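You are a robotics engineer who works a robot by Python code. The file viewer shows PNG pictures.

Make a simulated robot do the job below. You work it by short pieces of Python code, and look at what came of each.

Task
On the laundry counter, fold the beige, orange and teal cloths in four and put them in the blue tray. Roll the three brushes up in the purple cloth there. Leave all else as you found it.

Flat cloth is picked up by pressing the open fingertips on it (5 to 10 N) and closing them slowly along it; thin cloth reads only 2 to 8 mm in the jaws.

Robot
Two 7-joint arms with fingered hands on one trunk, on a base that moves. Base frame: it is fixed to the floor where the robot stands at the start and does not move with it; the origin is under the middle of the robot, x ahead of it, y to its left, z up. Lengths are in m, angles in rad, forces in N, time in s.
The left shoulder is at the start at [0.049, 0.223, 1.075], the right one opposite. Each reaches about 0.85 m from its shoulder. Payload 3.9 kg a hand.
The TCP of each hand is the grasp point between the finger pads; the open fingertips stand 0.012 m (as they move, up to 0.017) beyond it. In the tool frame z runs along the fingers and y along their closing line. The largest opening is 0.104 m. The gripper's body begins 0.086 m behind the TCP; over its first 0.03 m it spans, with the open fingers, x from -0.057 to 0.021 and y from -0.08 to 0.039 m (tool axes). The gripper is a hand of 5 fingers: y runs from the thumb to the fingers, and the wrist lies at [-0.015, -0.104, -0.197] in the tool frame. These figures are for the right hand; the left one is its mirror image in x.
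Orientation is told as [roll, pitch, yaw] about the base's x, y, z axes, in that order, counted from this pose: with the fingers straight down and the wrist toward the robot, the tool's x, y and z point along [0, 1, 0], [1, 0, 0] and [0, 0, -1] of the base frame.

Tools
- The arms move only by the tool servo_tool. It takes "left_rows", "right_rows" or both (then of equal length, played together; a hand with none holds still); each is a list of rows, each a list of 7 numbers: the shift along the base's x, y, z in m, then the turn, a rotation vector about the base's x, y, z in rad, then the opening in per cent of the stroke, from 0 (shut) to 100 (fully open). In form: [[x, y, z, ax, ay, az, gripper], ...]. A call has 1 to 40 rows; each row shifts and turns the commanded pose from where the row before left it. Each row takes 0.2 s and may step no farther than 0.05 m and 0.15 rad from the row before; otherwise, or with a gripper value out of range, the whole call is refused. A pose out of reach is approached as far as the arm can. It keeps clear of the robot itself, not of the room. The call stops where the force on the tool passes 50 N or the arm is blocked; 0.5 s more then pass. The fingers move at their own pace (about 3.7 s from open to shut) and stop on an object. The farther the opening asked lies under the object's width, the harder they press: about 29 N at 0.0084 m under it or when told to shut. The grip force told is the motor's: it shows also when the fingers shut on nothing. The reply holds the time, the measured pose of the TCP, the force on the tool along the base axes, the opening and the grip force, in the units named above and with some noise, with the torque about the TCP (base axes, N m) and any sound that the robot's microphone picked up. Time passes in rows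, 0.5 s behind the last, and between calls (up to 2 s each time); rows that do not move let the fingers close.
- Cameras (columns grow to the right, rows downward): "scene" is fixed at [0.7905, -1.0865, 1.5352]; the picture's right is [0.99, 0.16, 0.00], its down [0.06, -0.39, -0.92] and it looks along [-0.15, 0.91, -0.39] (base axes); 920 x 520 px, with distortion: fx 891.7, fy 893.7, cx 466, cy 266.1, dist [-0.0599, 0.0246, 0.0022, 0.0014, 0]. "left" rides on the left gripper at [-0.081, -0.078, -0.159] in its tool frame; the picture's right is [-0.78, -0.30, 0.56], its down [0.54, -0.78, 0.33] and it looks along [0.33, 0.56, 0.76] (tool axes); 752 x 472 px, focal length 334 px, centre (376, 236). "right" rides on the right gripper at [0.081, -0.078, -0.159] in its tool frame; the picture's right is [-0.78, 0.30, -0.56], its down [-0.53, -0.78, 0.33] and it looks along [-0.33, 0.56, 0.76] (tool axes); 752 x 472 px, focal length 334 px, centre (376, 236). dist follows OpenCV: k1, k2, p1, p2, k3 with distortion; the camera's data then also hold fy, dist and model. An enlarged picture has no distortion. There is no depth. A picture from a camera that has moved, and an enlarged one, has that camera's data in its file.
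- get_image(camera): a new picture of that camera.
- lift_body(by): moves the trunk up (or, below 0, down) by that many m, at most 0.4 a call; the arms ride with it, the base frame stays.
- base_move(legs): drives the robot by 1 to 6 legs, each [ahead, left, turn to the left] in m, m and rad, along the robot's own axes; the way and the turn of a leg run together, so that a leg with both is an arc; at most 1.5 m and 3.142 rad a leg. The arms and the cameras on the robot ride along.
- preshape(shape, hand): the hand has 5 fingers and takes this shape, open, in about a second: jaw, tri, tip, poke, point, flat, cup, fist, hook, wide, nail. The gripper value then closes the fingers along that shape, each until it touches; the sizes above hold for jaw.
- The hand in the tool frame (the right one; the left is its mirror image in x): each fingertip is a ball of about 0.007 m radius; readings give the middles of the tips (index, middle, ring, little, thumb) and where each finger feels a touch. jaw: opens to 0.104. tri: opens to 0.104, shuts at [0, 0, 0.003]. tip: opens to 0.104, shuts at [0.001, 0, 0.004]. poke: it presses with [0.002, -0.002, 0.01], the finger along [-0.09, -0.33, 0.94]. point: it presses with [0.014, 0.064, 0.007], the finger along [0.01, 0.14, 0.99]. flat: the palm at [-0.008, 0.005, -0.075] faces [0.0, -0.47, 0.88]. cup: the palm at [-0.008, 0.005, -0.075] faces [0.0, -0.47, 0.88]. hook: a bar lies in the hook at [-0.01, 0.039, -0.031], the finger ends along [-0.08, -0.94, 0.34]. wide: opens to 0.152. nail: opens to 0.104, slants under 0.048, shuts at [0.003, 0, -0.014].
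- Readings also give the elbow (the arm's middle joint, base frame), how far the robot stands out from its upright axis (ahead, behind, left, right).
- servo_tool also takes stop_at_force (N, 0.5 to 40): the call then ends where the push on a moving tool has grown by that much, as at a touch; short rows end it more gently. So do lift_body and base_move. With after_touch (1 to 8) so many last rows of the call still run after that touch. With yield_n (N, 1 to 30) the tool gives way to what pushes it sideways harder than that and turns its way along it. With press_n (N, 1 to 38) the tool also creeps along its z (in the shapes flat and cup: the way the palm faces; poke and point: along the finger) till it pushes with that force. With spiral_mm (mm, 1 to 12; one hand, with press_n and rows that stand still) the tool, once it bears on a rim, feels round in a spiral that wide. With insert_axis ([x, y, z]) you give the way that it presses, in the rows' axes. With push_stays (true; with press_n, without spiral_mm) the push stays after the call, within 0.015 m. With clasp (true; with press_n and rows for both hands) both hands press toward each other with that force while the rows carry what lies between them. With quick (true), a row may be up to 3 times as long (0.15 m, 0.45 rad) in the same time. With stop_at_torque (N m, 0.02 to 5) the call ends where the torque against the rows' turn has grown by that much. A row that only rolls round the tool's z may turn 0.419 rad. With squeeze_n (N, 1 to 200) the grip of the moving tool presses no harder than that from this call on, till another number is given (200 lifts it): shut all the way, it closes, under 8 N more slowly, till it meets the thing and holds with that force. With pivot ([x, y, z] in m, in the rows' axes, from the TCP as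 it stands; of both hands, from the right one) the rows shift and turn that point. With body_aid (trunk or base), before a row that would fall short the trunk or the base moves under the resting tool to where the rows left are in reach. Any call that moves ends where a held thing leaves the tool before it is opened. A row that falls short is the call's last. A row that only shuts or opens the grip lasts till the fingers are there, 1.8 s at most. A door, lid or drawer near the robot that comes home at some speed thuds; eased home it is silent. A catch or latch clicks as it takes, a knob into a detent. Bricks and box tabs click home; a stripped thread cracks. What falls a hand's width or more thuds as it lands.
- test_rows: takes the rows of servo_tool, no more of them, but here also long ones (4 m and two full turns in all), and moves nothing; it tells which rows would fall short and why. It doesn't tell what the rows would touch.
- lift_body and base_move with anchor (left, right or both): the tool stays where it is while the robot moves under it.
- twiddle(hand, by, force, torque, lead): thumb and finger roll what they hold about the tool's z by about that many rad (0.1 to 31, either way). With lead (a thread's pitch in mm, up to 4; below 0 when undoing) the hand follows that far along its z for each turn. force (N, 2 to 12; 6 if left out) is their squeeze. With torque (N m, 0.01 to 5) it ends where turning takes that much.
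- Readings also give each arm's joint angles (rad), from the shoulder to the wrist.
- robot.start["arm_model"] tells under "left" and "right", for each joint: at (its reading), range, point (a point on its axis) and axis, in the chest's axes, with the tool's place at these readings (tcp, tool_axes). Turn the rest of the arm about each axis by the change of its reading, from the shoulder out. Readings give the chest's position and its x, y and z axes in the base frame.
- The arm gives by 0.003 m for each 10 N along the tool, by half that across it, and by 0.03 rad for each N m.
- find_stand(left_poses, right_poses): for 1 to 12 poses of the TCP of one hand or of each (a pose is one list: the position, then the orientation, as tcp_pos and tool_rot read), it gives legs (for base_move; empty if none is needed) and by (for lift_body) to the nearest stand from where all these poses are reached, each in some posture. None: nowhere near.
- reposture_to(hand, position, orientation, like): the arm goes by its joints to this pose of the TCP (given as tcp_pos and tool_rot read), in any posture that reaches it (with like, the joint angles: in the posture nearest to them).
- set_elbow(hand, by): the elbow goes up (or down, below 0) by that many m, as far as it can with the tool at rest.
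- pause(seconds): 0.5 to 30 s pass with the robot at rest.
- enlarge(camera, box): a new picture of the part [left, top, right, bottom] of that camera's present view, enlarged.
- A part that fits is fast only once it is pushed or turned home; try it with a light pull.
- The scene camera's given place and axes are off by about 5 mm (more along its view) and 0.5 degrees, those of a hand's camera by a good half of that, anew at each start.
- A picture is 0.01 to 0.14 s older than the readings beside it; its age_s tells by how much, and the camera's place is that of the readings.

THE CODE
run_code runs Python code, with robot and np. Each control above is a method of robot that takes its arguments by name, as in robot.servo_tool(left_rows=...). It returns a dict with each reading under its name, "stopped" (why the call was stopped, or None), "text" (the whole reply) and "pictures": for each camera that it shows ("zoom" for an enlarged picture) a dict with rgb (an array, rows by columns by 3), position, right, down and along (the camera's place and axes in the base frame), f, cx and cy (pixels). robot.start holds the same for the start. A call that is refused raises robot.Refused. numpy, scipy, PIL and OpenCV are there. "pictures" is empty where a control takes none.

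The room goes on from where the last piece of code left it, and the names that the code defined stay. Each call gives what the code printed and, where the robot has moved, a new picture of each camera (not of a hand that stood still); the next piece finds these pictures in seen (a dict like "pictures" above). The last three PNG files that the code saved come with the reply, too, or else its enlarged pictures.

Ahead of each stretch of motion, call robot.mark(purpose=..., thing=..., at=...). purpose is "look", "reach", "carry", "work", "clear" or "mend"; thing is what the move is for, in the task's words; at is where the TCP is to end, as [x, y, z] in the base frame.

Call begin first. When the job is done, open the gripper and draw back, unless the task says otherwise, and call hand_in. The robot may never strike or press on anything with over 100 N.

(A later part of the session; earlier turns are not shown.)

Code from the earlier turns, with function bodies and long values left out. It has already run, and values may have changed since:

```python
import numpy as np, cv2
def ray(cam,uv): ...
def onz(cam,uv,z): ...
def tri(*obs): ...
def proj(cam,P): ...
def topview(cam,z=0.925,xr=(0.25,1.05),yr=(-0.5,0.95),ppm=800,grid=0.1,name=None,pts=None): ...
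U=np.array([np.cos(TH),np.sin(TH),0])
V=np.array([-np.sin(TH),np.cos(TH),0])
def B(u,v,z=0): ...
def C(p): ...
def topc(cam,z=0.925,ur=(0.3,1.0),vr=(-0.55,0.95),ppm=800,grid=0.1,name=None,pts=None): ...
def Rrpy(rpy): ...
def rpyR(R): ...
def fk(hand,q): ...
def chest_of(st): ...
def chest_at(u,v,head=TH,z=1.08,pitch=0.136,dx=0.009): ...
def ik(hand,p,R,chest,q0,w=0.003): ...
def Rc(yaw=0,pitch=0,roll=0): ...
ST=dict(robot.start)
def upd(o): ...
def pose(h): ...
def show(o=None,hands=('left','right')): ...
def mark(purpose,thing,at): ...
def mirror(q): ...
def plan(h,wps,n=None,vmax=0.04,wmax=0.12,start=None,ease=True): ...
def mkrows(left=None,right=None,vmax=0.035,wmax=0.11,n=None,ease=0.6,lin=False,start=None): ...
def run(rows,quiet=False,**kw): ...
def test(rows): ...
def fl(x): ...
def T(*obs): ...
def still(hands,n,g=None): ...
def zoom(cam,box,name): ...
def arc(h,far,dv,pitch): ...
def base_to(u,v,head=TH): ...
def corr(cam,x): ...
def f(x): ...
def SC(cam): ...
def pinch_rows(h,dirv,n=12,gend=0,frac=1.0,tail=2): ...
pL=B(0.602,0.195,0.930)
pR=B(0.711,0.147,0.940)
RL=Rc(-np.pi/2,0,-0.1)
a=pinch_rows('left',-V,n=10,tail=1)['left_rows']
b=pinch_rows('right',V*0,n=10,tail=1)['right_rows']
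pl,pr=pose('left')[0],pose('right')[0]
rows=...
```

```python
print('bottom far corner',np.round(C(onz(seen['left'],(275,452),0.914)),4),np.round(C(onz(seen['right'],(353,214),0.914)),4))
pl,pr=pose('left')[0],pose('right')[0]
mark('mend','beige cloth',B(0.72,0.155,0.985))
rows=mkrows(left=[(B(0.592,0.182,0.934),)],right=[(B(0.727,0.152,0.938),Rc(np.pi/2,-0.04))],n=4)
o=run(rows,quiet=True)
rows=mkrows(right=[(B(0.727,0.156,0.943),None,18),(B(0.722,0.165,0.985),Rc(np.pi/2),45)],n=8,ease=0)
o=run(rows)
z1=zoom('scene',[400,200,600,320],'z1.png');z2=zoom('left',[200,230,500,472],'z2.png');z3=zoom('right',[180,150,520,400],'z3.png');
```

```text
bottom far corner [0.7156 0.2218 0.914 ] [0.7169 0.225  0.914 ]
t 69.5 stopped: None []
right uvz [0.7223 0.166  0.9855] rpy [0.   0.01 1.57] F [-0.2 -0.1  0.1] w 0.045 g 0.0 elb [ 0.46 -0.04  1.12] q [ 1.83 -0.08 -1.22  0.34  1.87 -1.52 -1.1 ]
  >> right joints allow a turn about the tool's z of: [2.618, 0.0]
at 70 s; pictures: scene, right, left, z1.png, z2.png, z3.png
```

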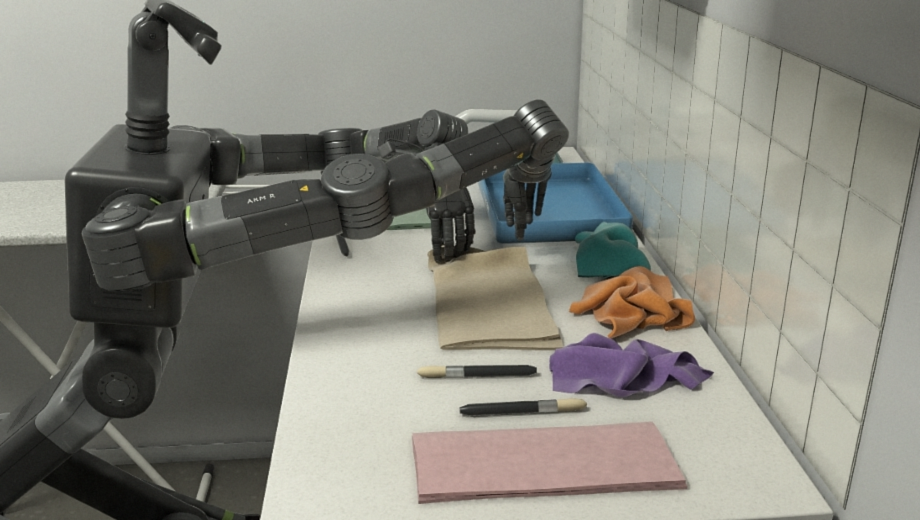

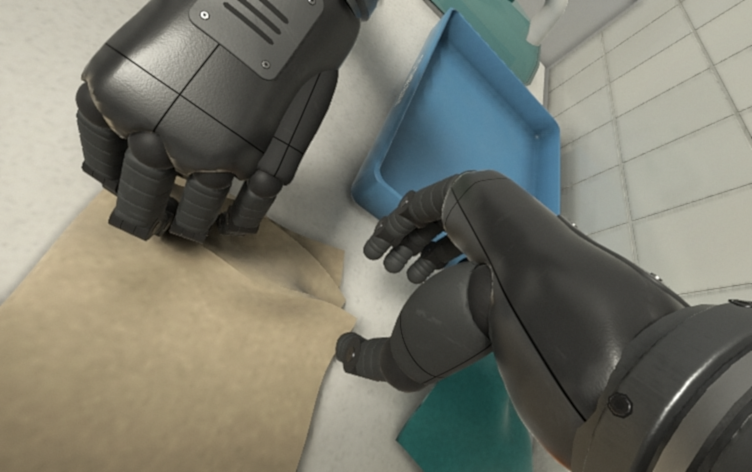

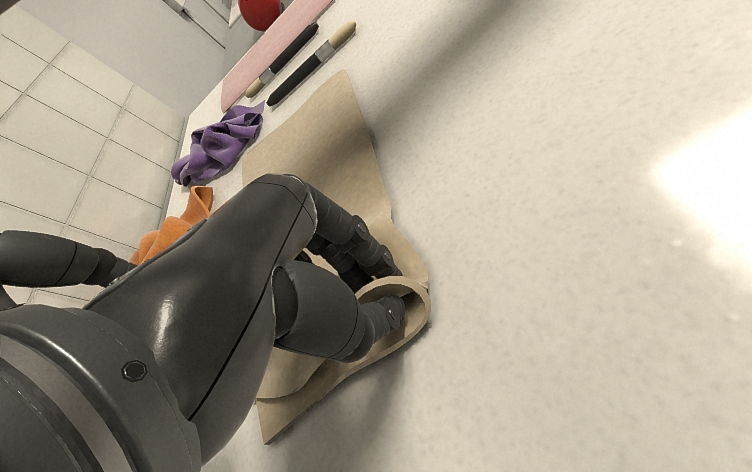

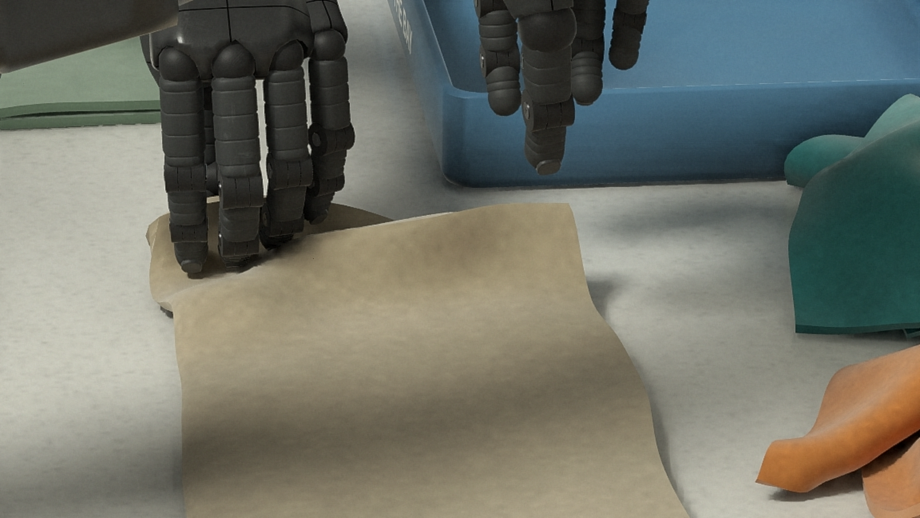

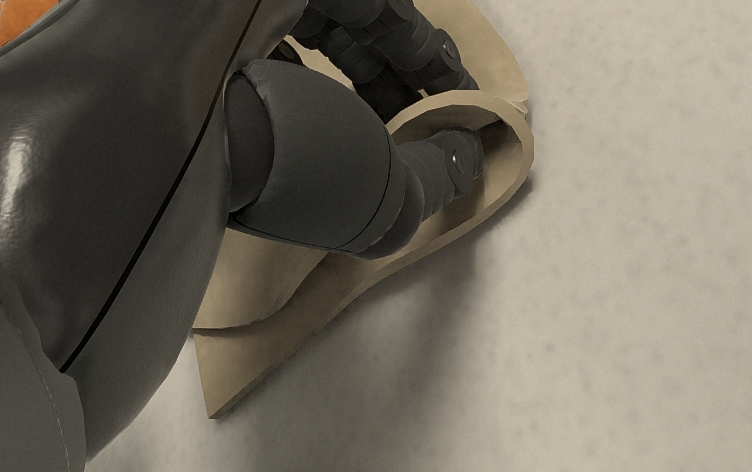

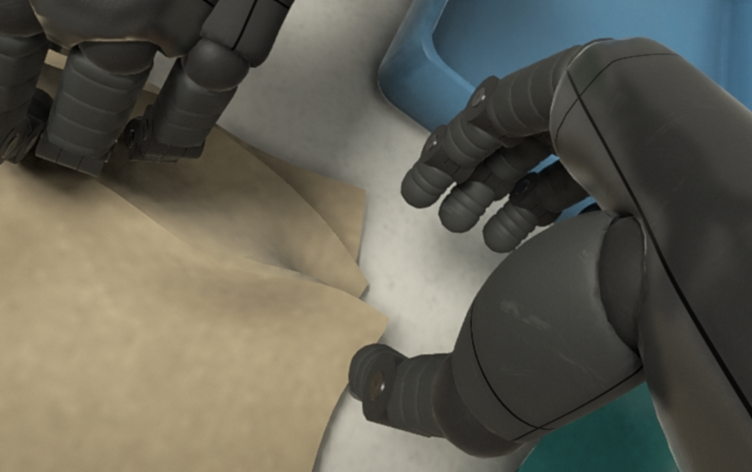

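```python
z1c=SC(z1)
print('crest',T((z1c,(570,205)),(z3,(388,320))))
print('top corner',T((z2,(192,330)),(z3,(366,290))))
print('bottom corner',T((z2,(210,417)),(z3,(366,190))))
zoom('right',[260,230,390,350],'z3.png');zoom('left',[220,340,360,460],'z2.png');zoom('scene',[420,230,580,360],'z1.png');
```

```text
crest (array([0.736 , 0.1655, 0.947 ]), [0.0006, 0.0006])
top corner (array([0.7397, 0.1866, 0.9063]), [0.002, 0.002])
bottom corner (array([0.7186, 0.2228, 0.9158]), [0.0018, 0.0018])
at 70 s; pictures: z3.png, z2.png, z1.png
```

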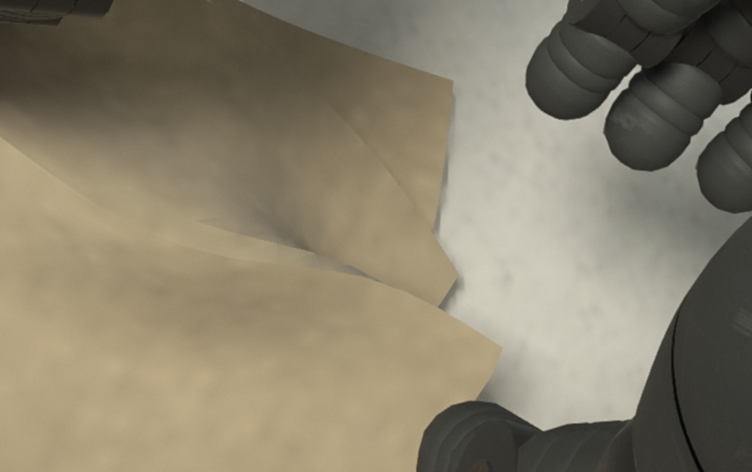

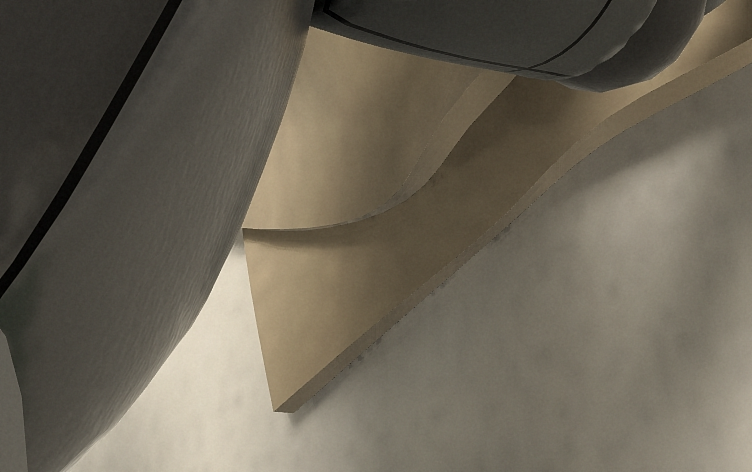

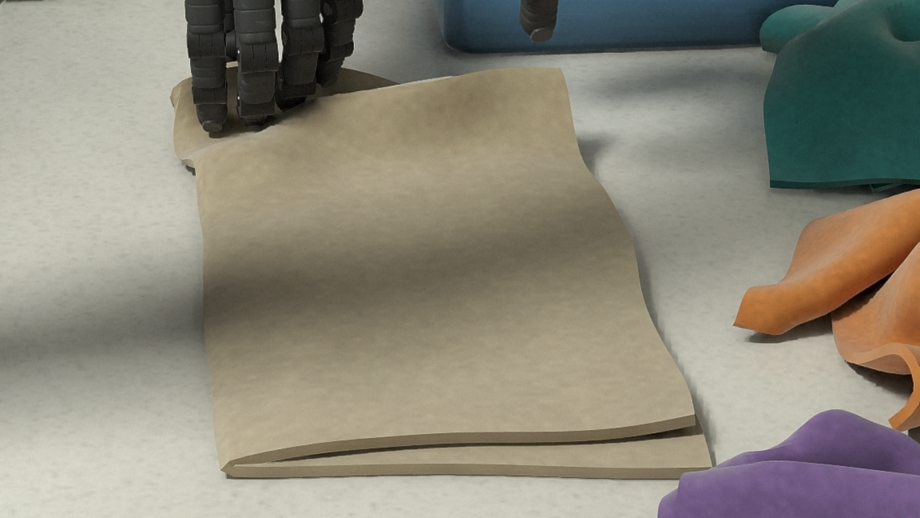

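```python
pR=B(0.70,0.174,0.932)
mark('reach','beige cloth',pR)
o=run(mkrows(right=[(B(0.704,0.174,0.968),Rc(np.pi/2,0,-0.02),65),(pR,Rc(np.pi/2,0,-0.03),65)],n=7),quiet=True)
tq0=np.array(ST['right_wrist_torque'])
o=run(still(['right'],6),press_n=9)
print(ST['right_fingertips'],C(ST['right_wrist_torque']-tq0))
z1=zoom('scene',[400,200,600,320],'z1.png');z2=zoom('left',[200,230,500,472],'z2.png');z3=zoom('right',[180,150,520,400],'z3.png');
```

```text
t 72.8 stopped: None []
right uvz [0.6992 0.1734 0.9254] rpy [-0.01  0.03  1.57] F [ 0.  -0.7  8.9] w 0.067 g 0.0 elb [ 0.46 -0.09  1.08] q [ 1.7   0.08 -1.29  0.75  1.85 -1.37 -0.93]
  >> left_mean force: [-0.57, -0.18, -0.12] | right_mean force: [0.0, 0.02, 5.17] | right joints allow a turn about the tool's z of: [1.745, -0.175]
[[0.0054, 0.0412, 0.0033], [-0.0111, 0.0402, 0.0046], [-0.0276, 0.0418, 0.0004], [-0.043, 0.0415, -0.0127], [-0.0002, -0.0422, 0.0032]] [-0.02398499  0.02692063  0.01      ]
at 73 s; pictures: scene, right, z1.png, z2.png, z3.png
```

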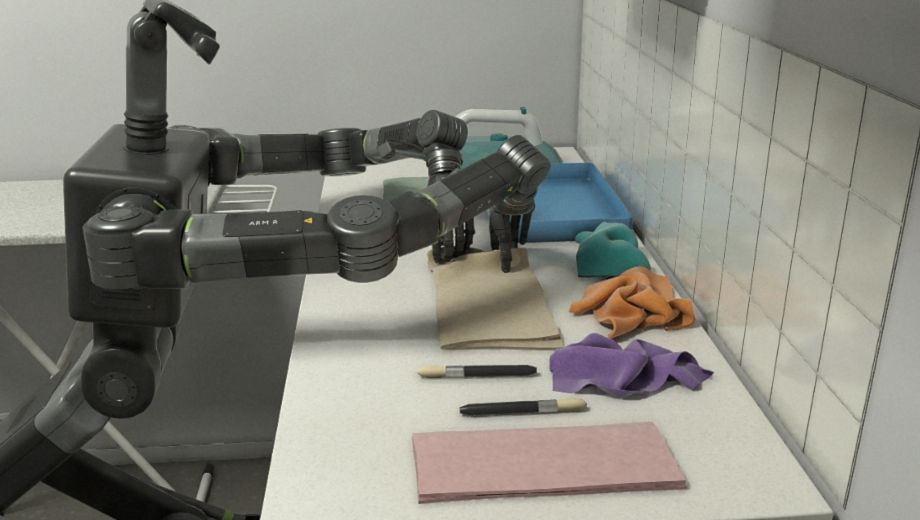

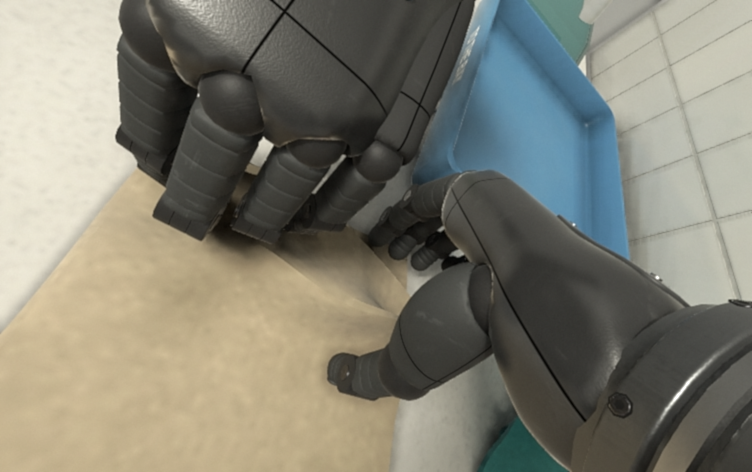

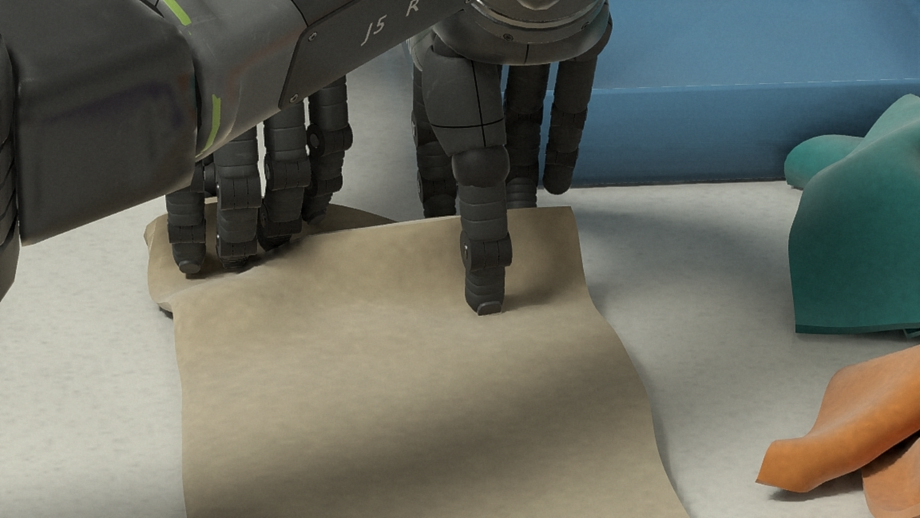

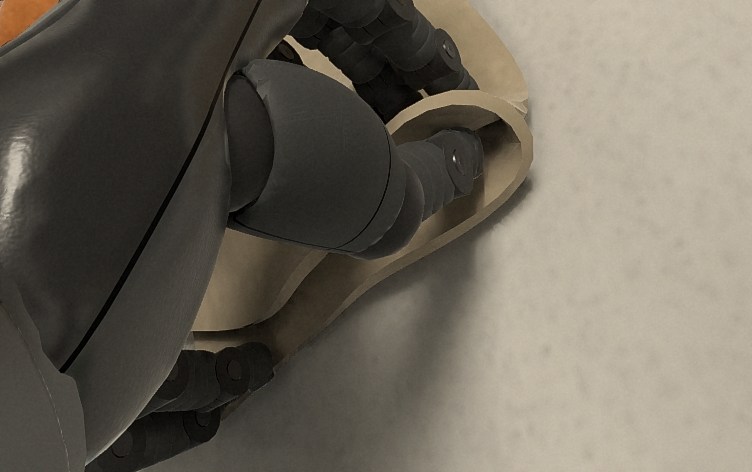

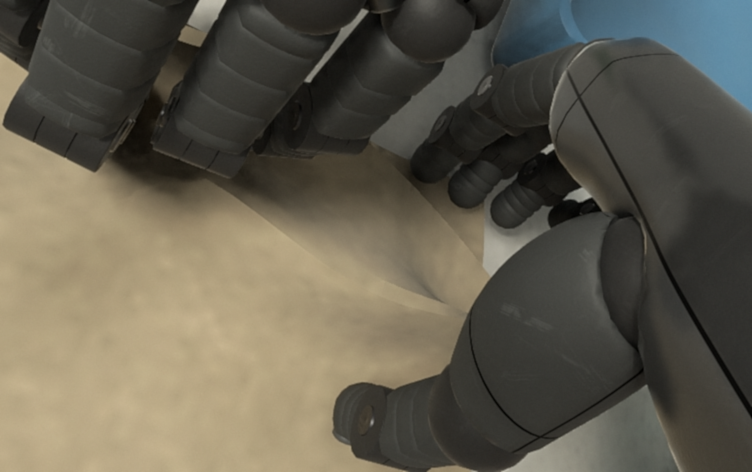

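```python
rows=pinch_rows('right',-V,n=15,frac=0.9,tail=2)
for i in range(8): rows['right_rows'][i][3:6]=fl(-0.025/8*U)
mark('work','beige cloth',pose('right')[0]-0.026*V)
o=run(rows,press_n=9,squeeze_n=14)
print(ST['right_fingertips'],C(ST['right_wrist_torque']-tq0))
z1=zoom('scene',[400,200,600,320],'z1.png');z2=zoom('left',[200,230,500,472],'z2.png');z3=zoom('right',[180,150,520,400],'z3.png');
```

```text
t 76.7 stopped: None []
right uvz [0.6968 0.1495 0.9252] rpy [-0.    0.04  1.58] F [-3.   2.8  9.7] w 0.0176 g 13.6 elb [ 0.46 -0.11  1.08] q [ 1.69  0.14 -1.29  0.81  1.84 -1.39 -0.92]
  >> left_mean force: [1.36, -0.18, 0.02] | right_mean force: [-3.11, 2.64, 9.34] | right joints allow a turn about the tool's z of: [2.094, -0.175]
[[0.0057, 0.0171, 0.0042], [-0.0099, 0.0174, 0.0036], [-0.0273, 0.0125, 0.0009], [-0.0439, 0.0145, -0.012], [0.0005, -0.0065, 0.0011]] [0.04375144 0.00926345 0.03      ]
at 79 s; pictures: scene, right, z1.png, z2.png, z3.png
```

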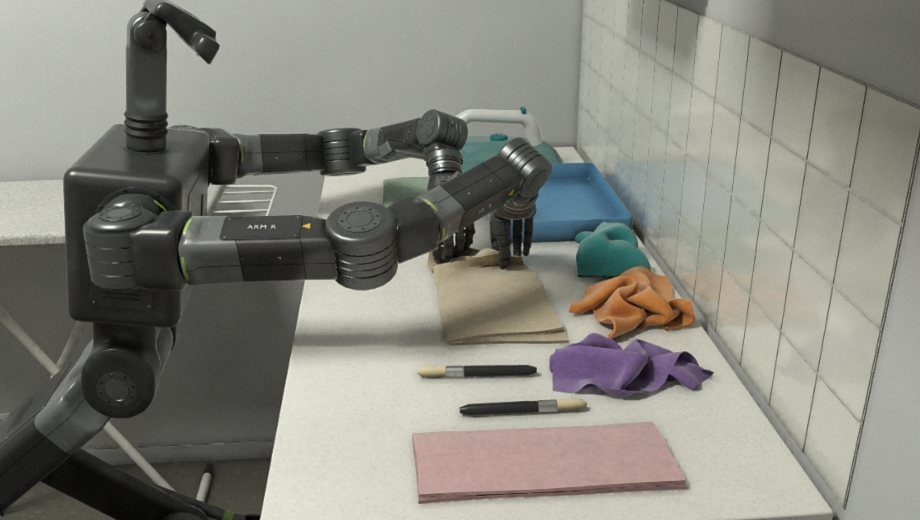

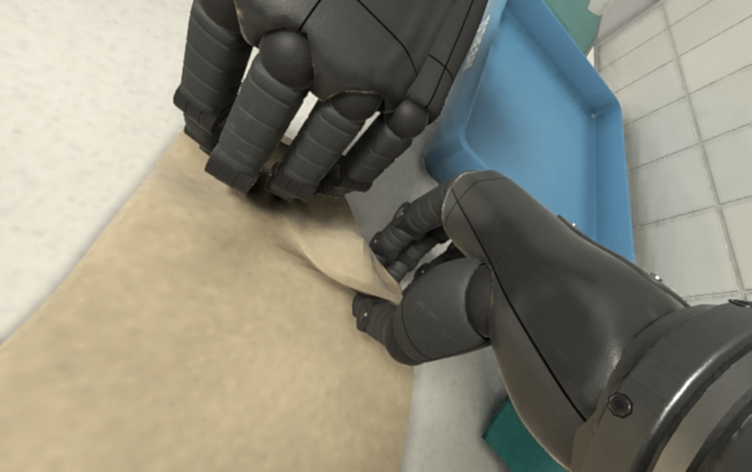

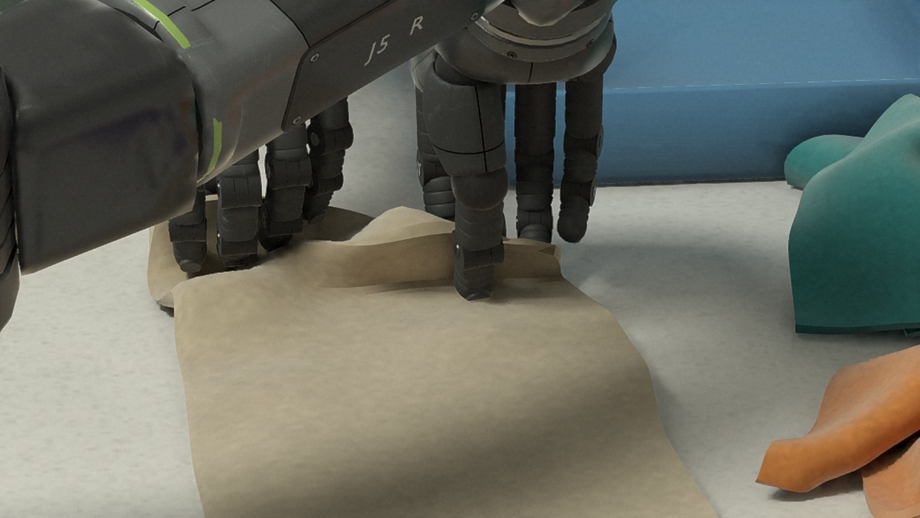

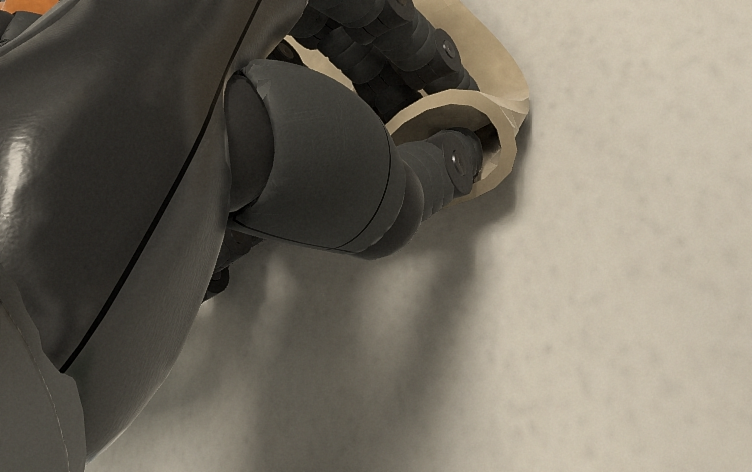

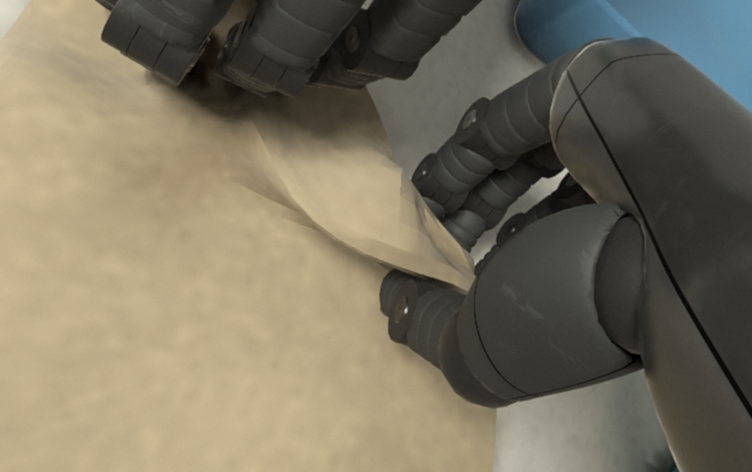

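```python
pl,pr=pose('left')[0],pose('right')[0]
mark('work','beige cloth',pr+B(0,-0.035,0.06))
rows=mkrows(left=[(pl+B(0.004,-0.008,0.02),),(pl+B(0.005,-0.045,0.055),Rc(-np.pi/2,0,-0.03))],right=[(pr+B(0,-0.004,0.025),),(pr+B(0.002,-0.035,0.06),Rc(np.pi/2,0,0))],vmax=0.016)
o=run(rows)
z1=zoom('scene',[400,200,620,370],'z1.png');z2=zoom('left',[160,0,460,200],'z2.png');z3=zoom('right',[180,150,520,400],'z3.png');
```

```text
t 81.8 stopped: None []
left uvz [0.5972 0.1367 0.9885] rpy [-0.   -0.03 -1.57] F [-0.5  0.1 -0.2] w 0.0048 g 12.5 elb [0.44 0.47 1.07] q [ 1.68  0.4  -1.16  1.42  1.83 -1.38 -0.54]
right uvz [0.7006 0.1114 0.9788] rpy [0.   0.01 1.57] F [-0.6  0.5 -0.1] w 0.0136 g 14.2 elb [ 0.46 -0.13  1.1 ] q [ 1.75  0.22 -1.22  0.82  1.87 -1.49 -0.93]
  >> left joints allow a turn about the tool's z of: [1.222, -3.491] | right joints allow a turn about the tool's z of: [1.92, -0.175]
at 82 s; pictures: scene, right, left, z1.png, z2.png, z3.png
```

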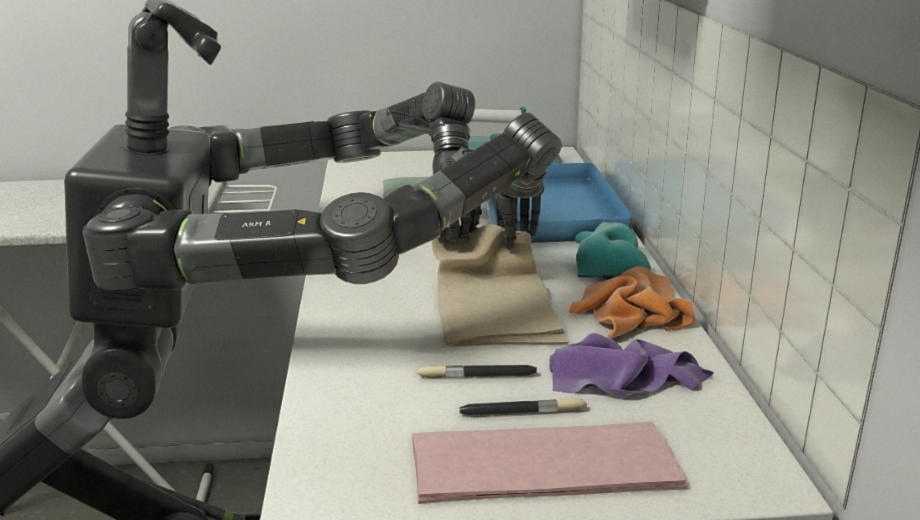

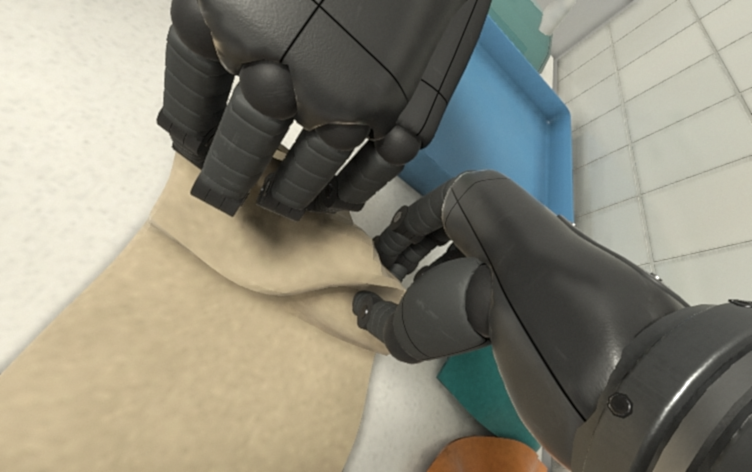

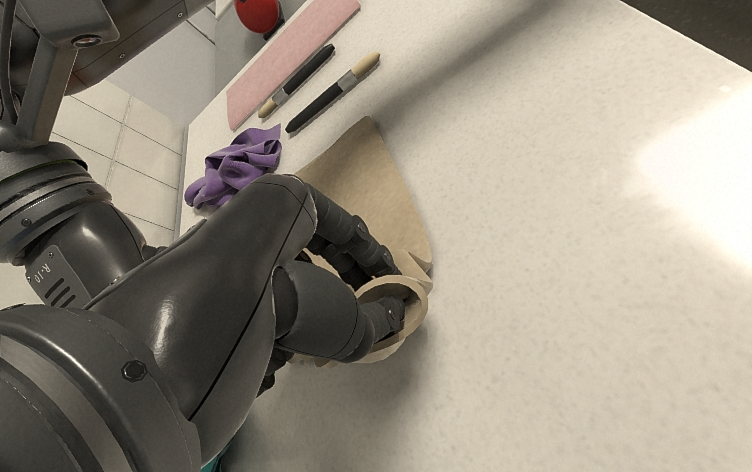

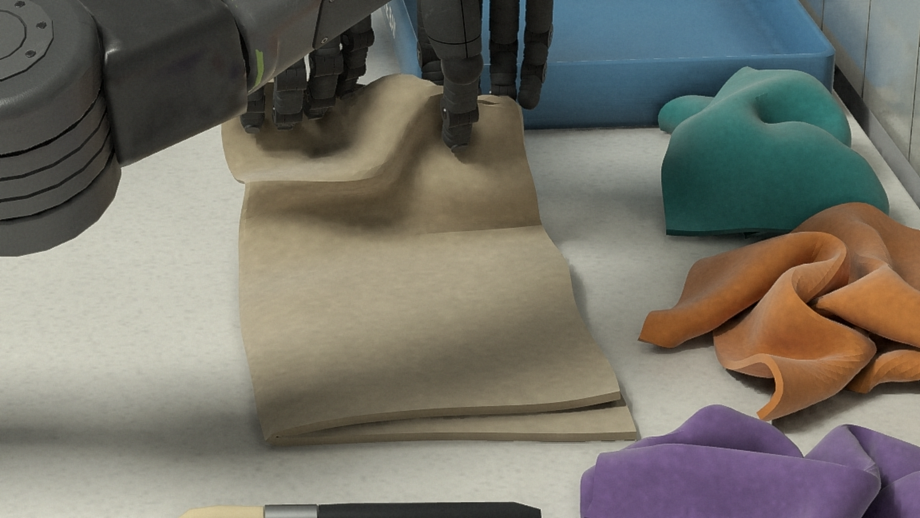

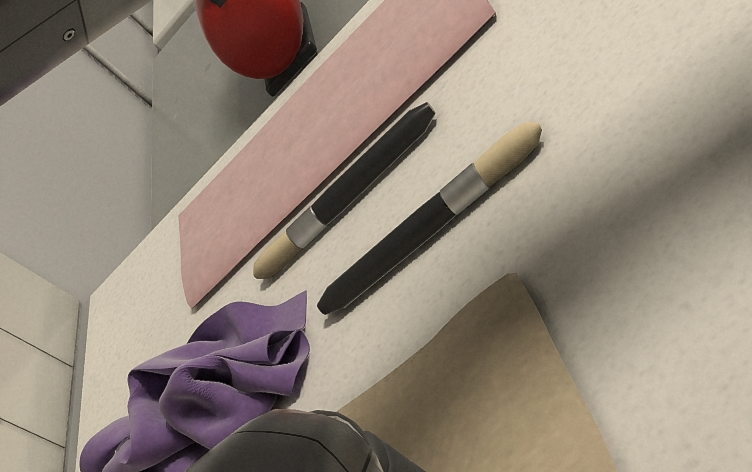

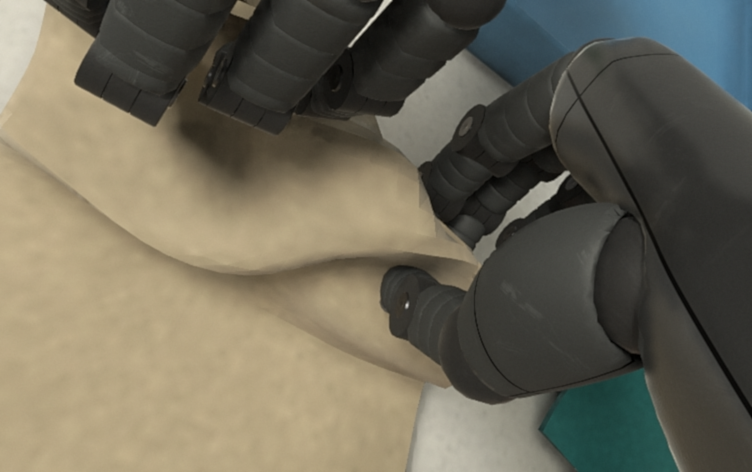

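```python
z1c=SC(z1)
NRc=C(onz(z2,(512,274),0.916));print(NRc,np.round(C(onz(z1c,(265,438),0.914)),4),np.round(C(onz(z1c,(640,435),0.914)),4),T((z2,(512,274)),(z1c,(265,438))))
FRc=C(onz(z1c,(640,435),0.914))-C(onz(z1c,(265,438),0.914))+NRc;print(FRc)
eL=B(NRc[0]+0.026,NRc[1]+0.042,0.962);eR=B(NRc[0]+0.128,0.5*(FRc[1]+NRc[1])+0.07,0.958)
wl=[(B(0.599,0.085,1.04),Rc(-np.pi/2,0,0.02)),(B(0.60,0.02,1.055),Rc(-np.pi/2,0,0.08)),(eL+B(0,0.03,0.045),Rc(-np.pi/2,0,0.18)),(eL,Rc(-np.pi/2,0,0.25))]
wr=[(B(0.702,0.078,1.02),Rc(np.pi/2,0,0.03)),(B(0.703,0.03,1.032),Rc(np.pi/2,0,0.1)),(eR+B(0,0.025,0.035),Rc(np.pi/2,0,0.2)),(eR,Rc(np.pi/2,0,0.25))]
print(C(eL),C(eR))
rows=mkrows(left=wl,right=wr,vmax=0.022)
test(rows)
```

```text
[ 0.57681704 -0.10477764  0.916     ] [ 0.5746 -0.1039  0.914 ] [ 0.7519 -0.12    0.914 ] (array([ 0.5757, -0.1056,  0.9152]), [0.0013, 0.0013])
[ 0.75409786 -0.12092127  0.916     ]
[ 0.60281704 -0.06277764  0.962     ] [ 0.70481704 -0.04284945  0.958     ]
14 rows: every row is in reach
left fingertips at the last pose, as now bent (base frame): [[0.594, 0.083, 0.956], [0.612, 0.087, 0.957], [0.627, 0.095, 0.961], [0.643, 0.094, 0.972], [0.597, 0.1, 0.962]]
right fingertips at the last pose, as now bent (base frame): [[0.684, 0.149, 0.958], [0.7, 0.154, 0.959], [0.717, 0.154, 0.961], [0.732, 0.156, 0.973], [0.694, 0.131, 0.956]]
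at 82 s; pictures: scene
```

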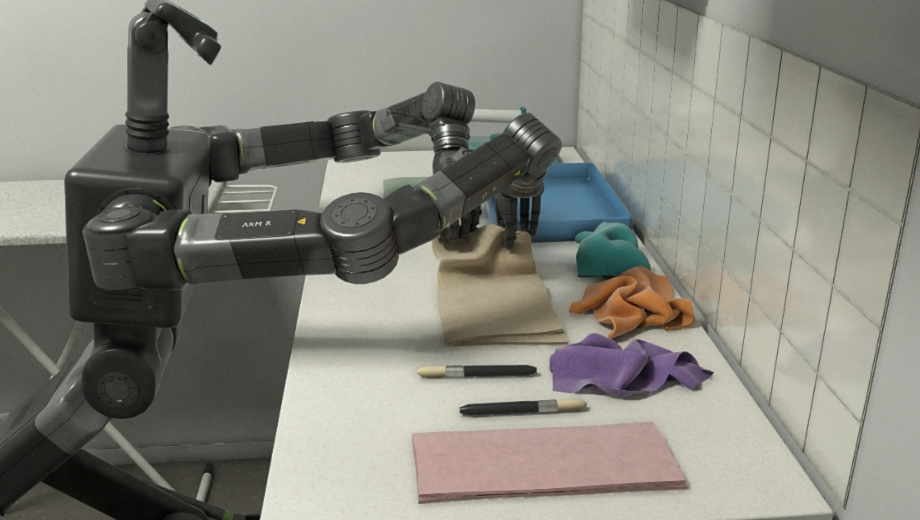

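```python
mark('work','beige cloth',eR)
o=run(rows)
z1=zoom('scene',[400,230,620,380],'z1.png')
```

```text
t 86.0 stopped: None []
left uvz [ 0.6035 -0.0629  0.9626] rpy [ 0.01  0.25 -1.57] F [-0.5  0.2  0.4] w 0.0048 g 12.1 elb [0.42 0.22 1.14] q [ 1.91 -0.38 -1.52  0.57  1.92 -1.39 -0.62]
right uvz [ 0.705  -0.0428  0.9585] rpy [ 0.   -0.25  1.57] F [-0.2  0.3  0.3] w 0.0136 g 13.9 elb [ 0.43 -0.23  1.05] q [ 1.6   0.53 -1.04  0.82  2.04 -1.57 -1.23]
  >> left joints allow a turn about the tool's z of: [0.0, -1.047] | right joints allow a turn about the tool's z of: [1.396, -0.349]
at 86 s; pictures: scene, right, left, z1.png
```

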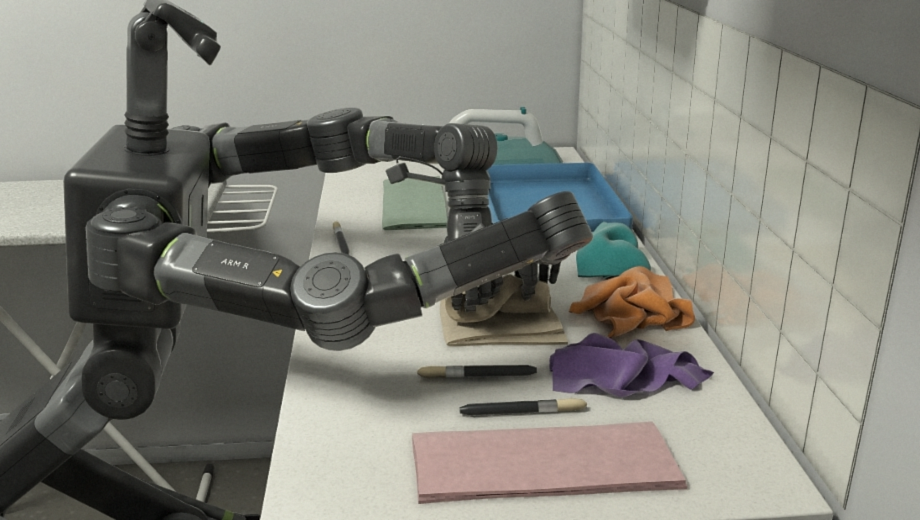

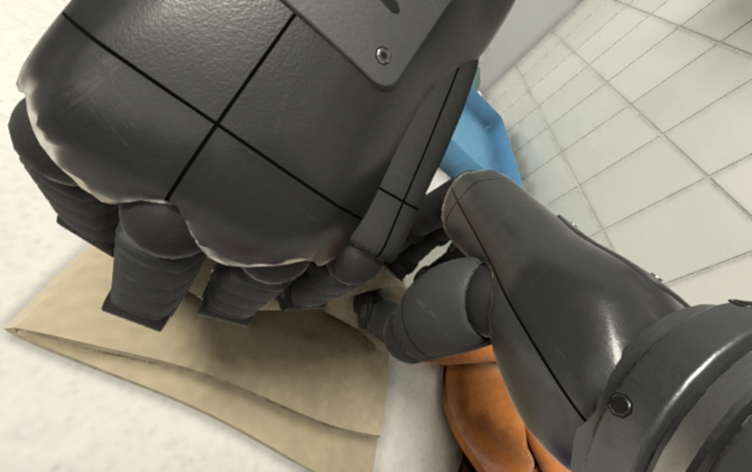

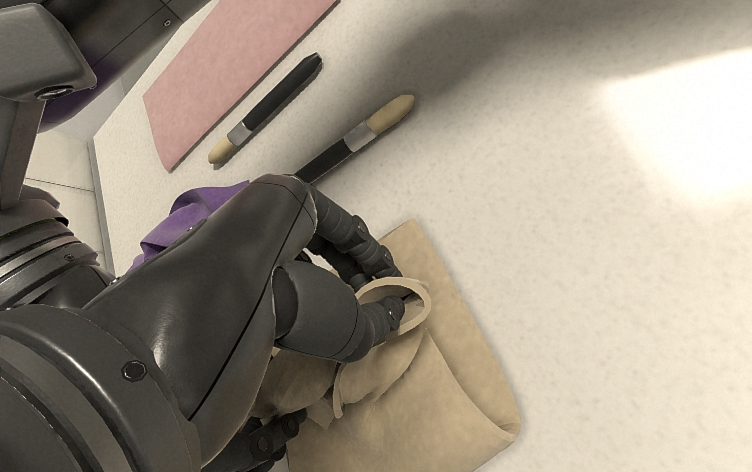

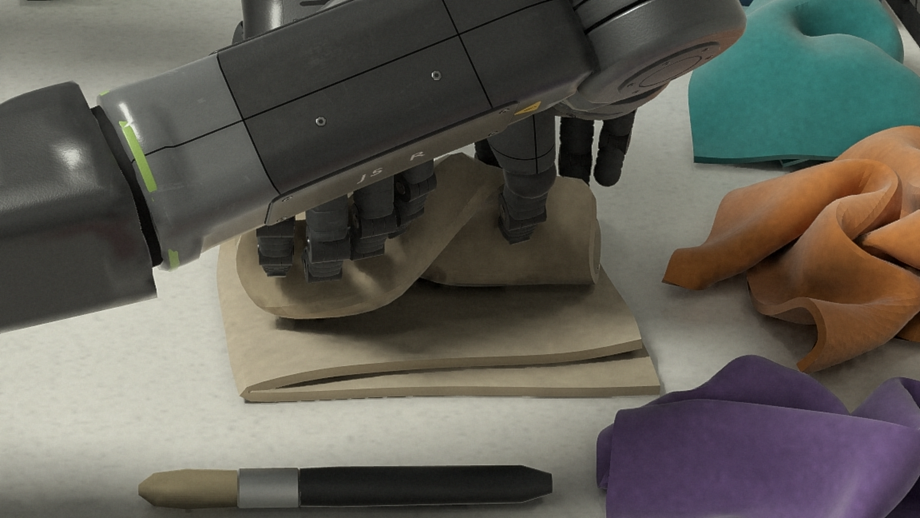

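```python
pl,pr=pose('left')[0],pose('right')[0]
mark('clear','beige cloth',pr+B(0,-0.05,0.004))
rows=mkrows(left=[(pl+B(-0.002,-0.018,0),Rc(-np.pi/2,0,0.17),22),(pl+B(-0.004,-0.045,0.002),Rc(-np.pi/2,0,0.05),40)],
            right=[(pr+B(0.002,-0.018,0.002),None,28),(pr+B(0.006,-0.05,0.006),Rc(np.pi/2,0,0.18),45)],n=10,ease=0)
test(rows)
o=run(rows)
z1=zoom('scene',[400,230,620,380],'z1.png')
```

```text
10 rows: every row is in reach
left fingertips at the last pose, as now bent (base frame): [[0.603, 0.038, 0.96], [0.62, 0.041, 0.961], [0.635, 0.051, 0.964], [0.65, 0.051, 0.976], [0.605, 0.055, 0.962]]
right fingertips at the last pose, as now bent (base frame): [[0.702, 0.102, 0.963], [0.718, 0.107, 0.964], [0.736, 0.107, 0.966], [0.75, 0.11, 0.978], [0.712, 0.085, 0.963]]
t 88.4 stopped: None []
left uvz [ 0.599  -0.1083  0.9633] rpy [-0.01  0.05 -1.57] F [-0.3  0.2 -0.2] w 0.0396 g 0.1 elb [0.43 0.22 1.12] q [ 1.85 -0.37 -1.43  0.59  1.93 -1.24 -0.64]
right uvz [ 0.7116 -0.0925  0.9642] rpy [ 0.01 -0.18  1.57] F [0.  0.4 0.3] w 0.0454 g 0.1 elb [ 0.43 -0.23  1.07] q [ 1.67  0.51 -1.06  0.63  1.98 -1.7  -1.34]
  >> left joints allow a turn about the tool's z of: [0.0, -1.047] | right joints allow a turn about the tool's z of: [1.745, -0.175]
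at 89 s; pictures: scene, right, left, z1.png
```

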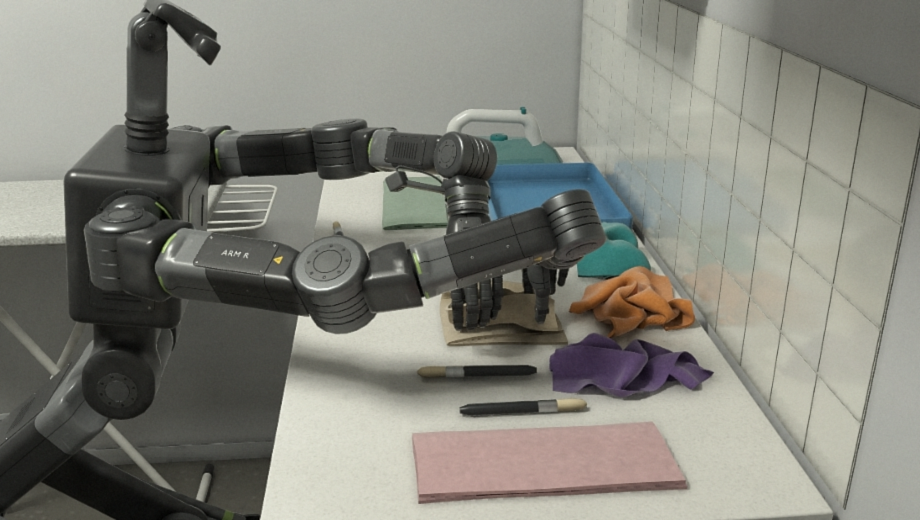

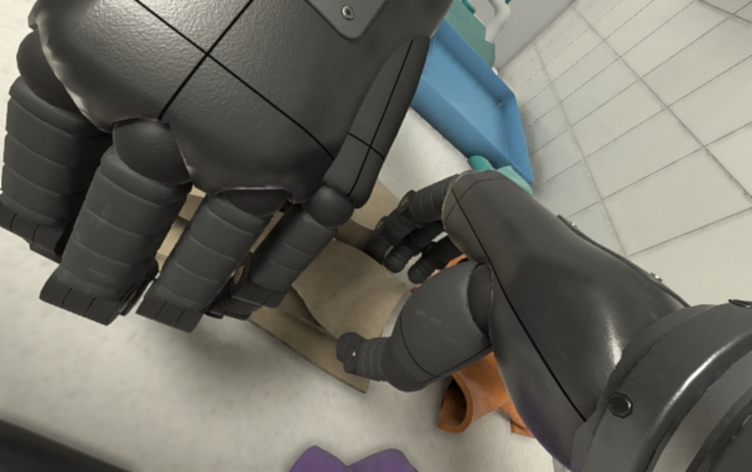

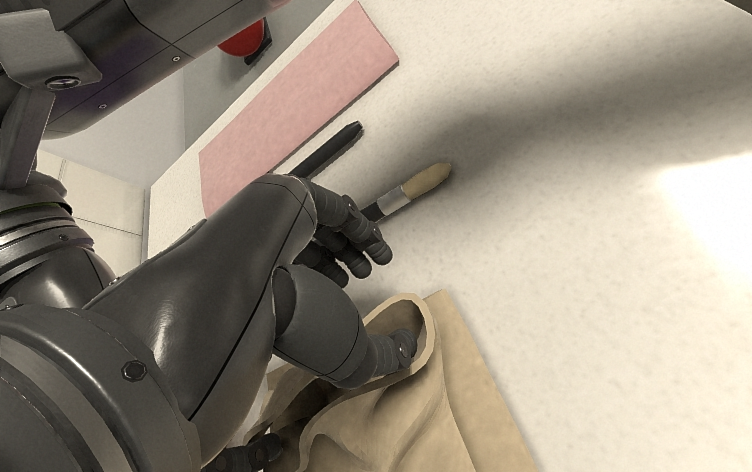

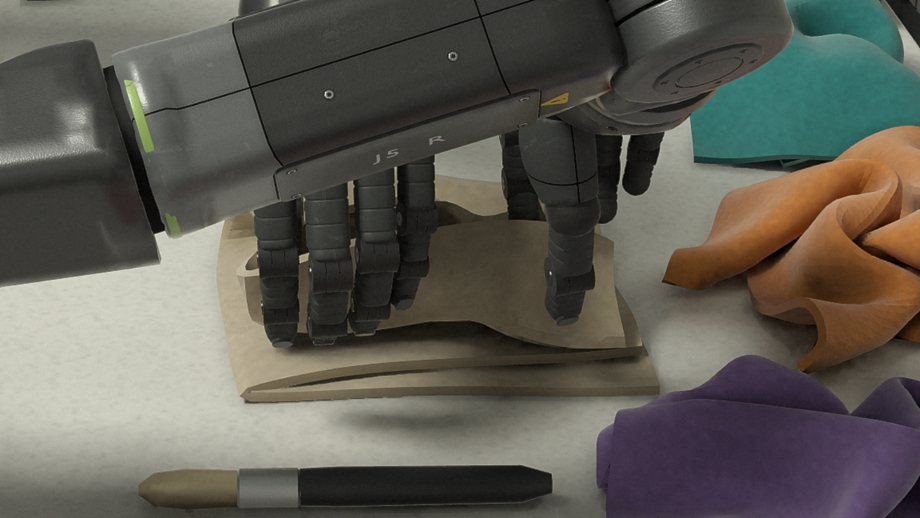

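```python
z1c=SC(z1)
print('fold far end',np.round(C(onz(seen['right'],(384,186),0.925)),4))
print('rim top near',T((seen['left'],(410,294)),(z1c,(243,262))))
print('base near',np.round(C(onz(seen['left'],(447,290),0.916)),4),np.round(C(onz(z1c,(243,400),0.914)),4),np.round(C(onz(z1c,(660,390),0.914)),4))
print('rim far',T((seen['right'],(408,288)),(z1c,(612,240))))
print('fold',np.round(C(onz(z1c,(455,178),0.935)),4),np.round(C(onz(z1c,(222,215),0.925)),4))
z2=zoom('left',[220,260,540,472],'z2.png');z3=zoom('right',[220,170,480,400],'z3.png');
```

```text
fold far end [0.7183 0.0592 0.925 ]
rim top near (array([ 0.5779, -0.0971,  0.9716]), [0.0005, 0.0005])
base near [ 0.5744 -0.1081  0.916 ] [ 0.5757 -0.1102  0.914 ] [ 0.7501 -0.1203  0.914 ]
rim far (array([ 0.7392, -0.0664,  0.9591]), [0.0008, 0.0008])
fold [0.6895 0.0547 0.935 ] [0.5799 0.0472 0.925 ]
at 89 s; pictures: z2.png, z3.png
```

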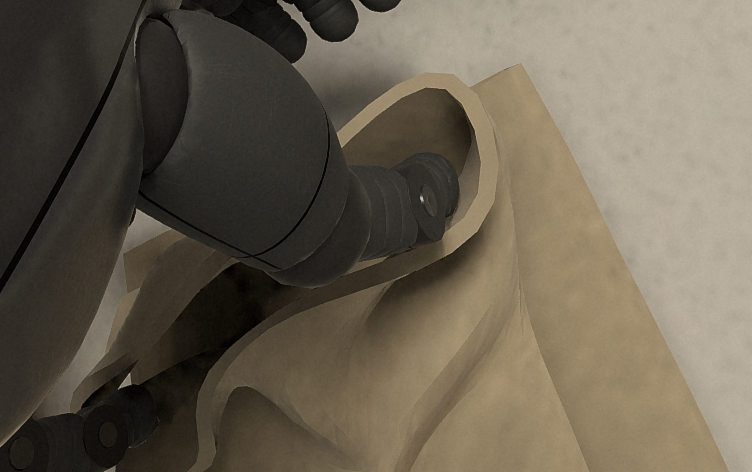

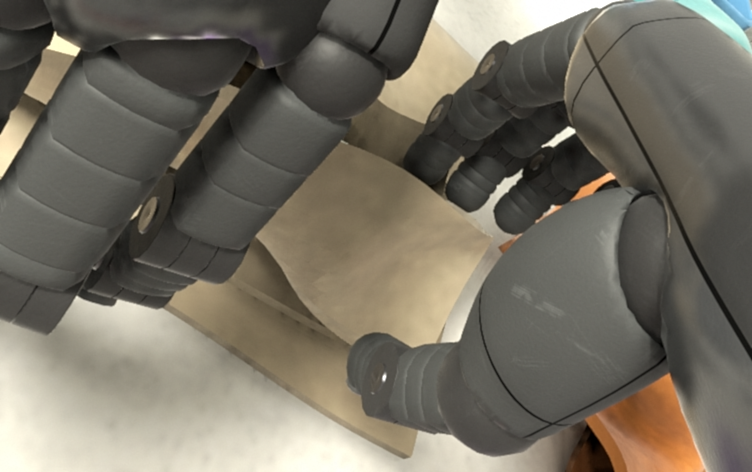

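```python
pl,pr=pose('left')[0],pose('right')[0]
mark('clear','beige cloth',B(0.70,-0.17,1.06))
rows=mkrows(left=[(pl+B(-0.003,-0.02,0.004),Rc(-np.pi/2,0,-0.06),40),(pl+B(-0.008,-0.026,0.03),Rc(-np.pi/2,-0.03,-0.12),40),(B(0.56,-0.03,1.07),Rc(-1.3,0,-0.05),50)],
            right=[(pr+B(0.002,-0.035,-0.002),Rc(np.pi/2,0,0.05),40),(pr+B(0.002,-0.055,0.025),Rc(np.pi/2,0,0.0),40),(B(0.68,-0.19,1.07),Rc(1.3,0,0),45)],vmax=0.022)
test(rows)
o=run(rows)
z1=zoom('scene',[400,230,620,380],'z1.png')
```

```text
11 rows: every row is in reach
left fingertips at the last pose, as now bent (base frame): [[0.558, 0.085, 1.068], [0.573, 0.094, 1.068], [0.588, 0.103, 1.072], [0.602, 0.109, 1.084], [0.536, 0.137, 1.066]]
right fingertips at the last pose, as now bent (base frame): [[0.7, 0.018, 1.066], [0.717, 0.018, 1.066], [0.734, 0.018, 1.07], [0.748, 0.02, 1.082], [0.706, -0.044, 1.067]]
t 91.2 stopped: None []
left uvz [ 0.5599 -0.0297  1.0704] rpy [-0.01 -0.05 -1.3 ] F [-0.1 -0.2  0. ] w 0.0506 g 0.1 elb [0.43 0.36 1.2 ] q [ 2.1   0.06 -1.5   1.28  1.96 -1.07 -0.04]
right uvz [ 0.6801 -0.1904  1.0696] rpy [0.  0.  1.3] F [-0.2  0.1 -0.1] w 0.0452 g 0.0 elb [ 0.39 -0.28  1.14] q [ 1.92  0.69 -1.18  0.74  1.91 -1.78 -1.06]
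  >> left joints allow a turn about the tool's z of: [0.873, -1.396] | right joints allow a turn about the tool's z of: [3.316, -0.175]
at 91 s; pictures: scene, right, left, z1.png
```

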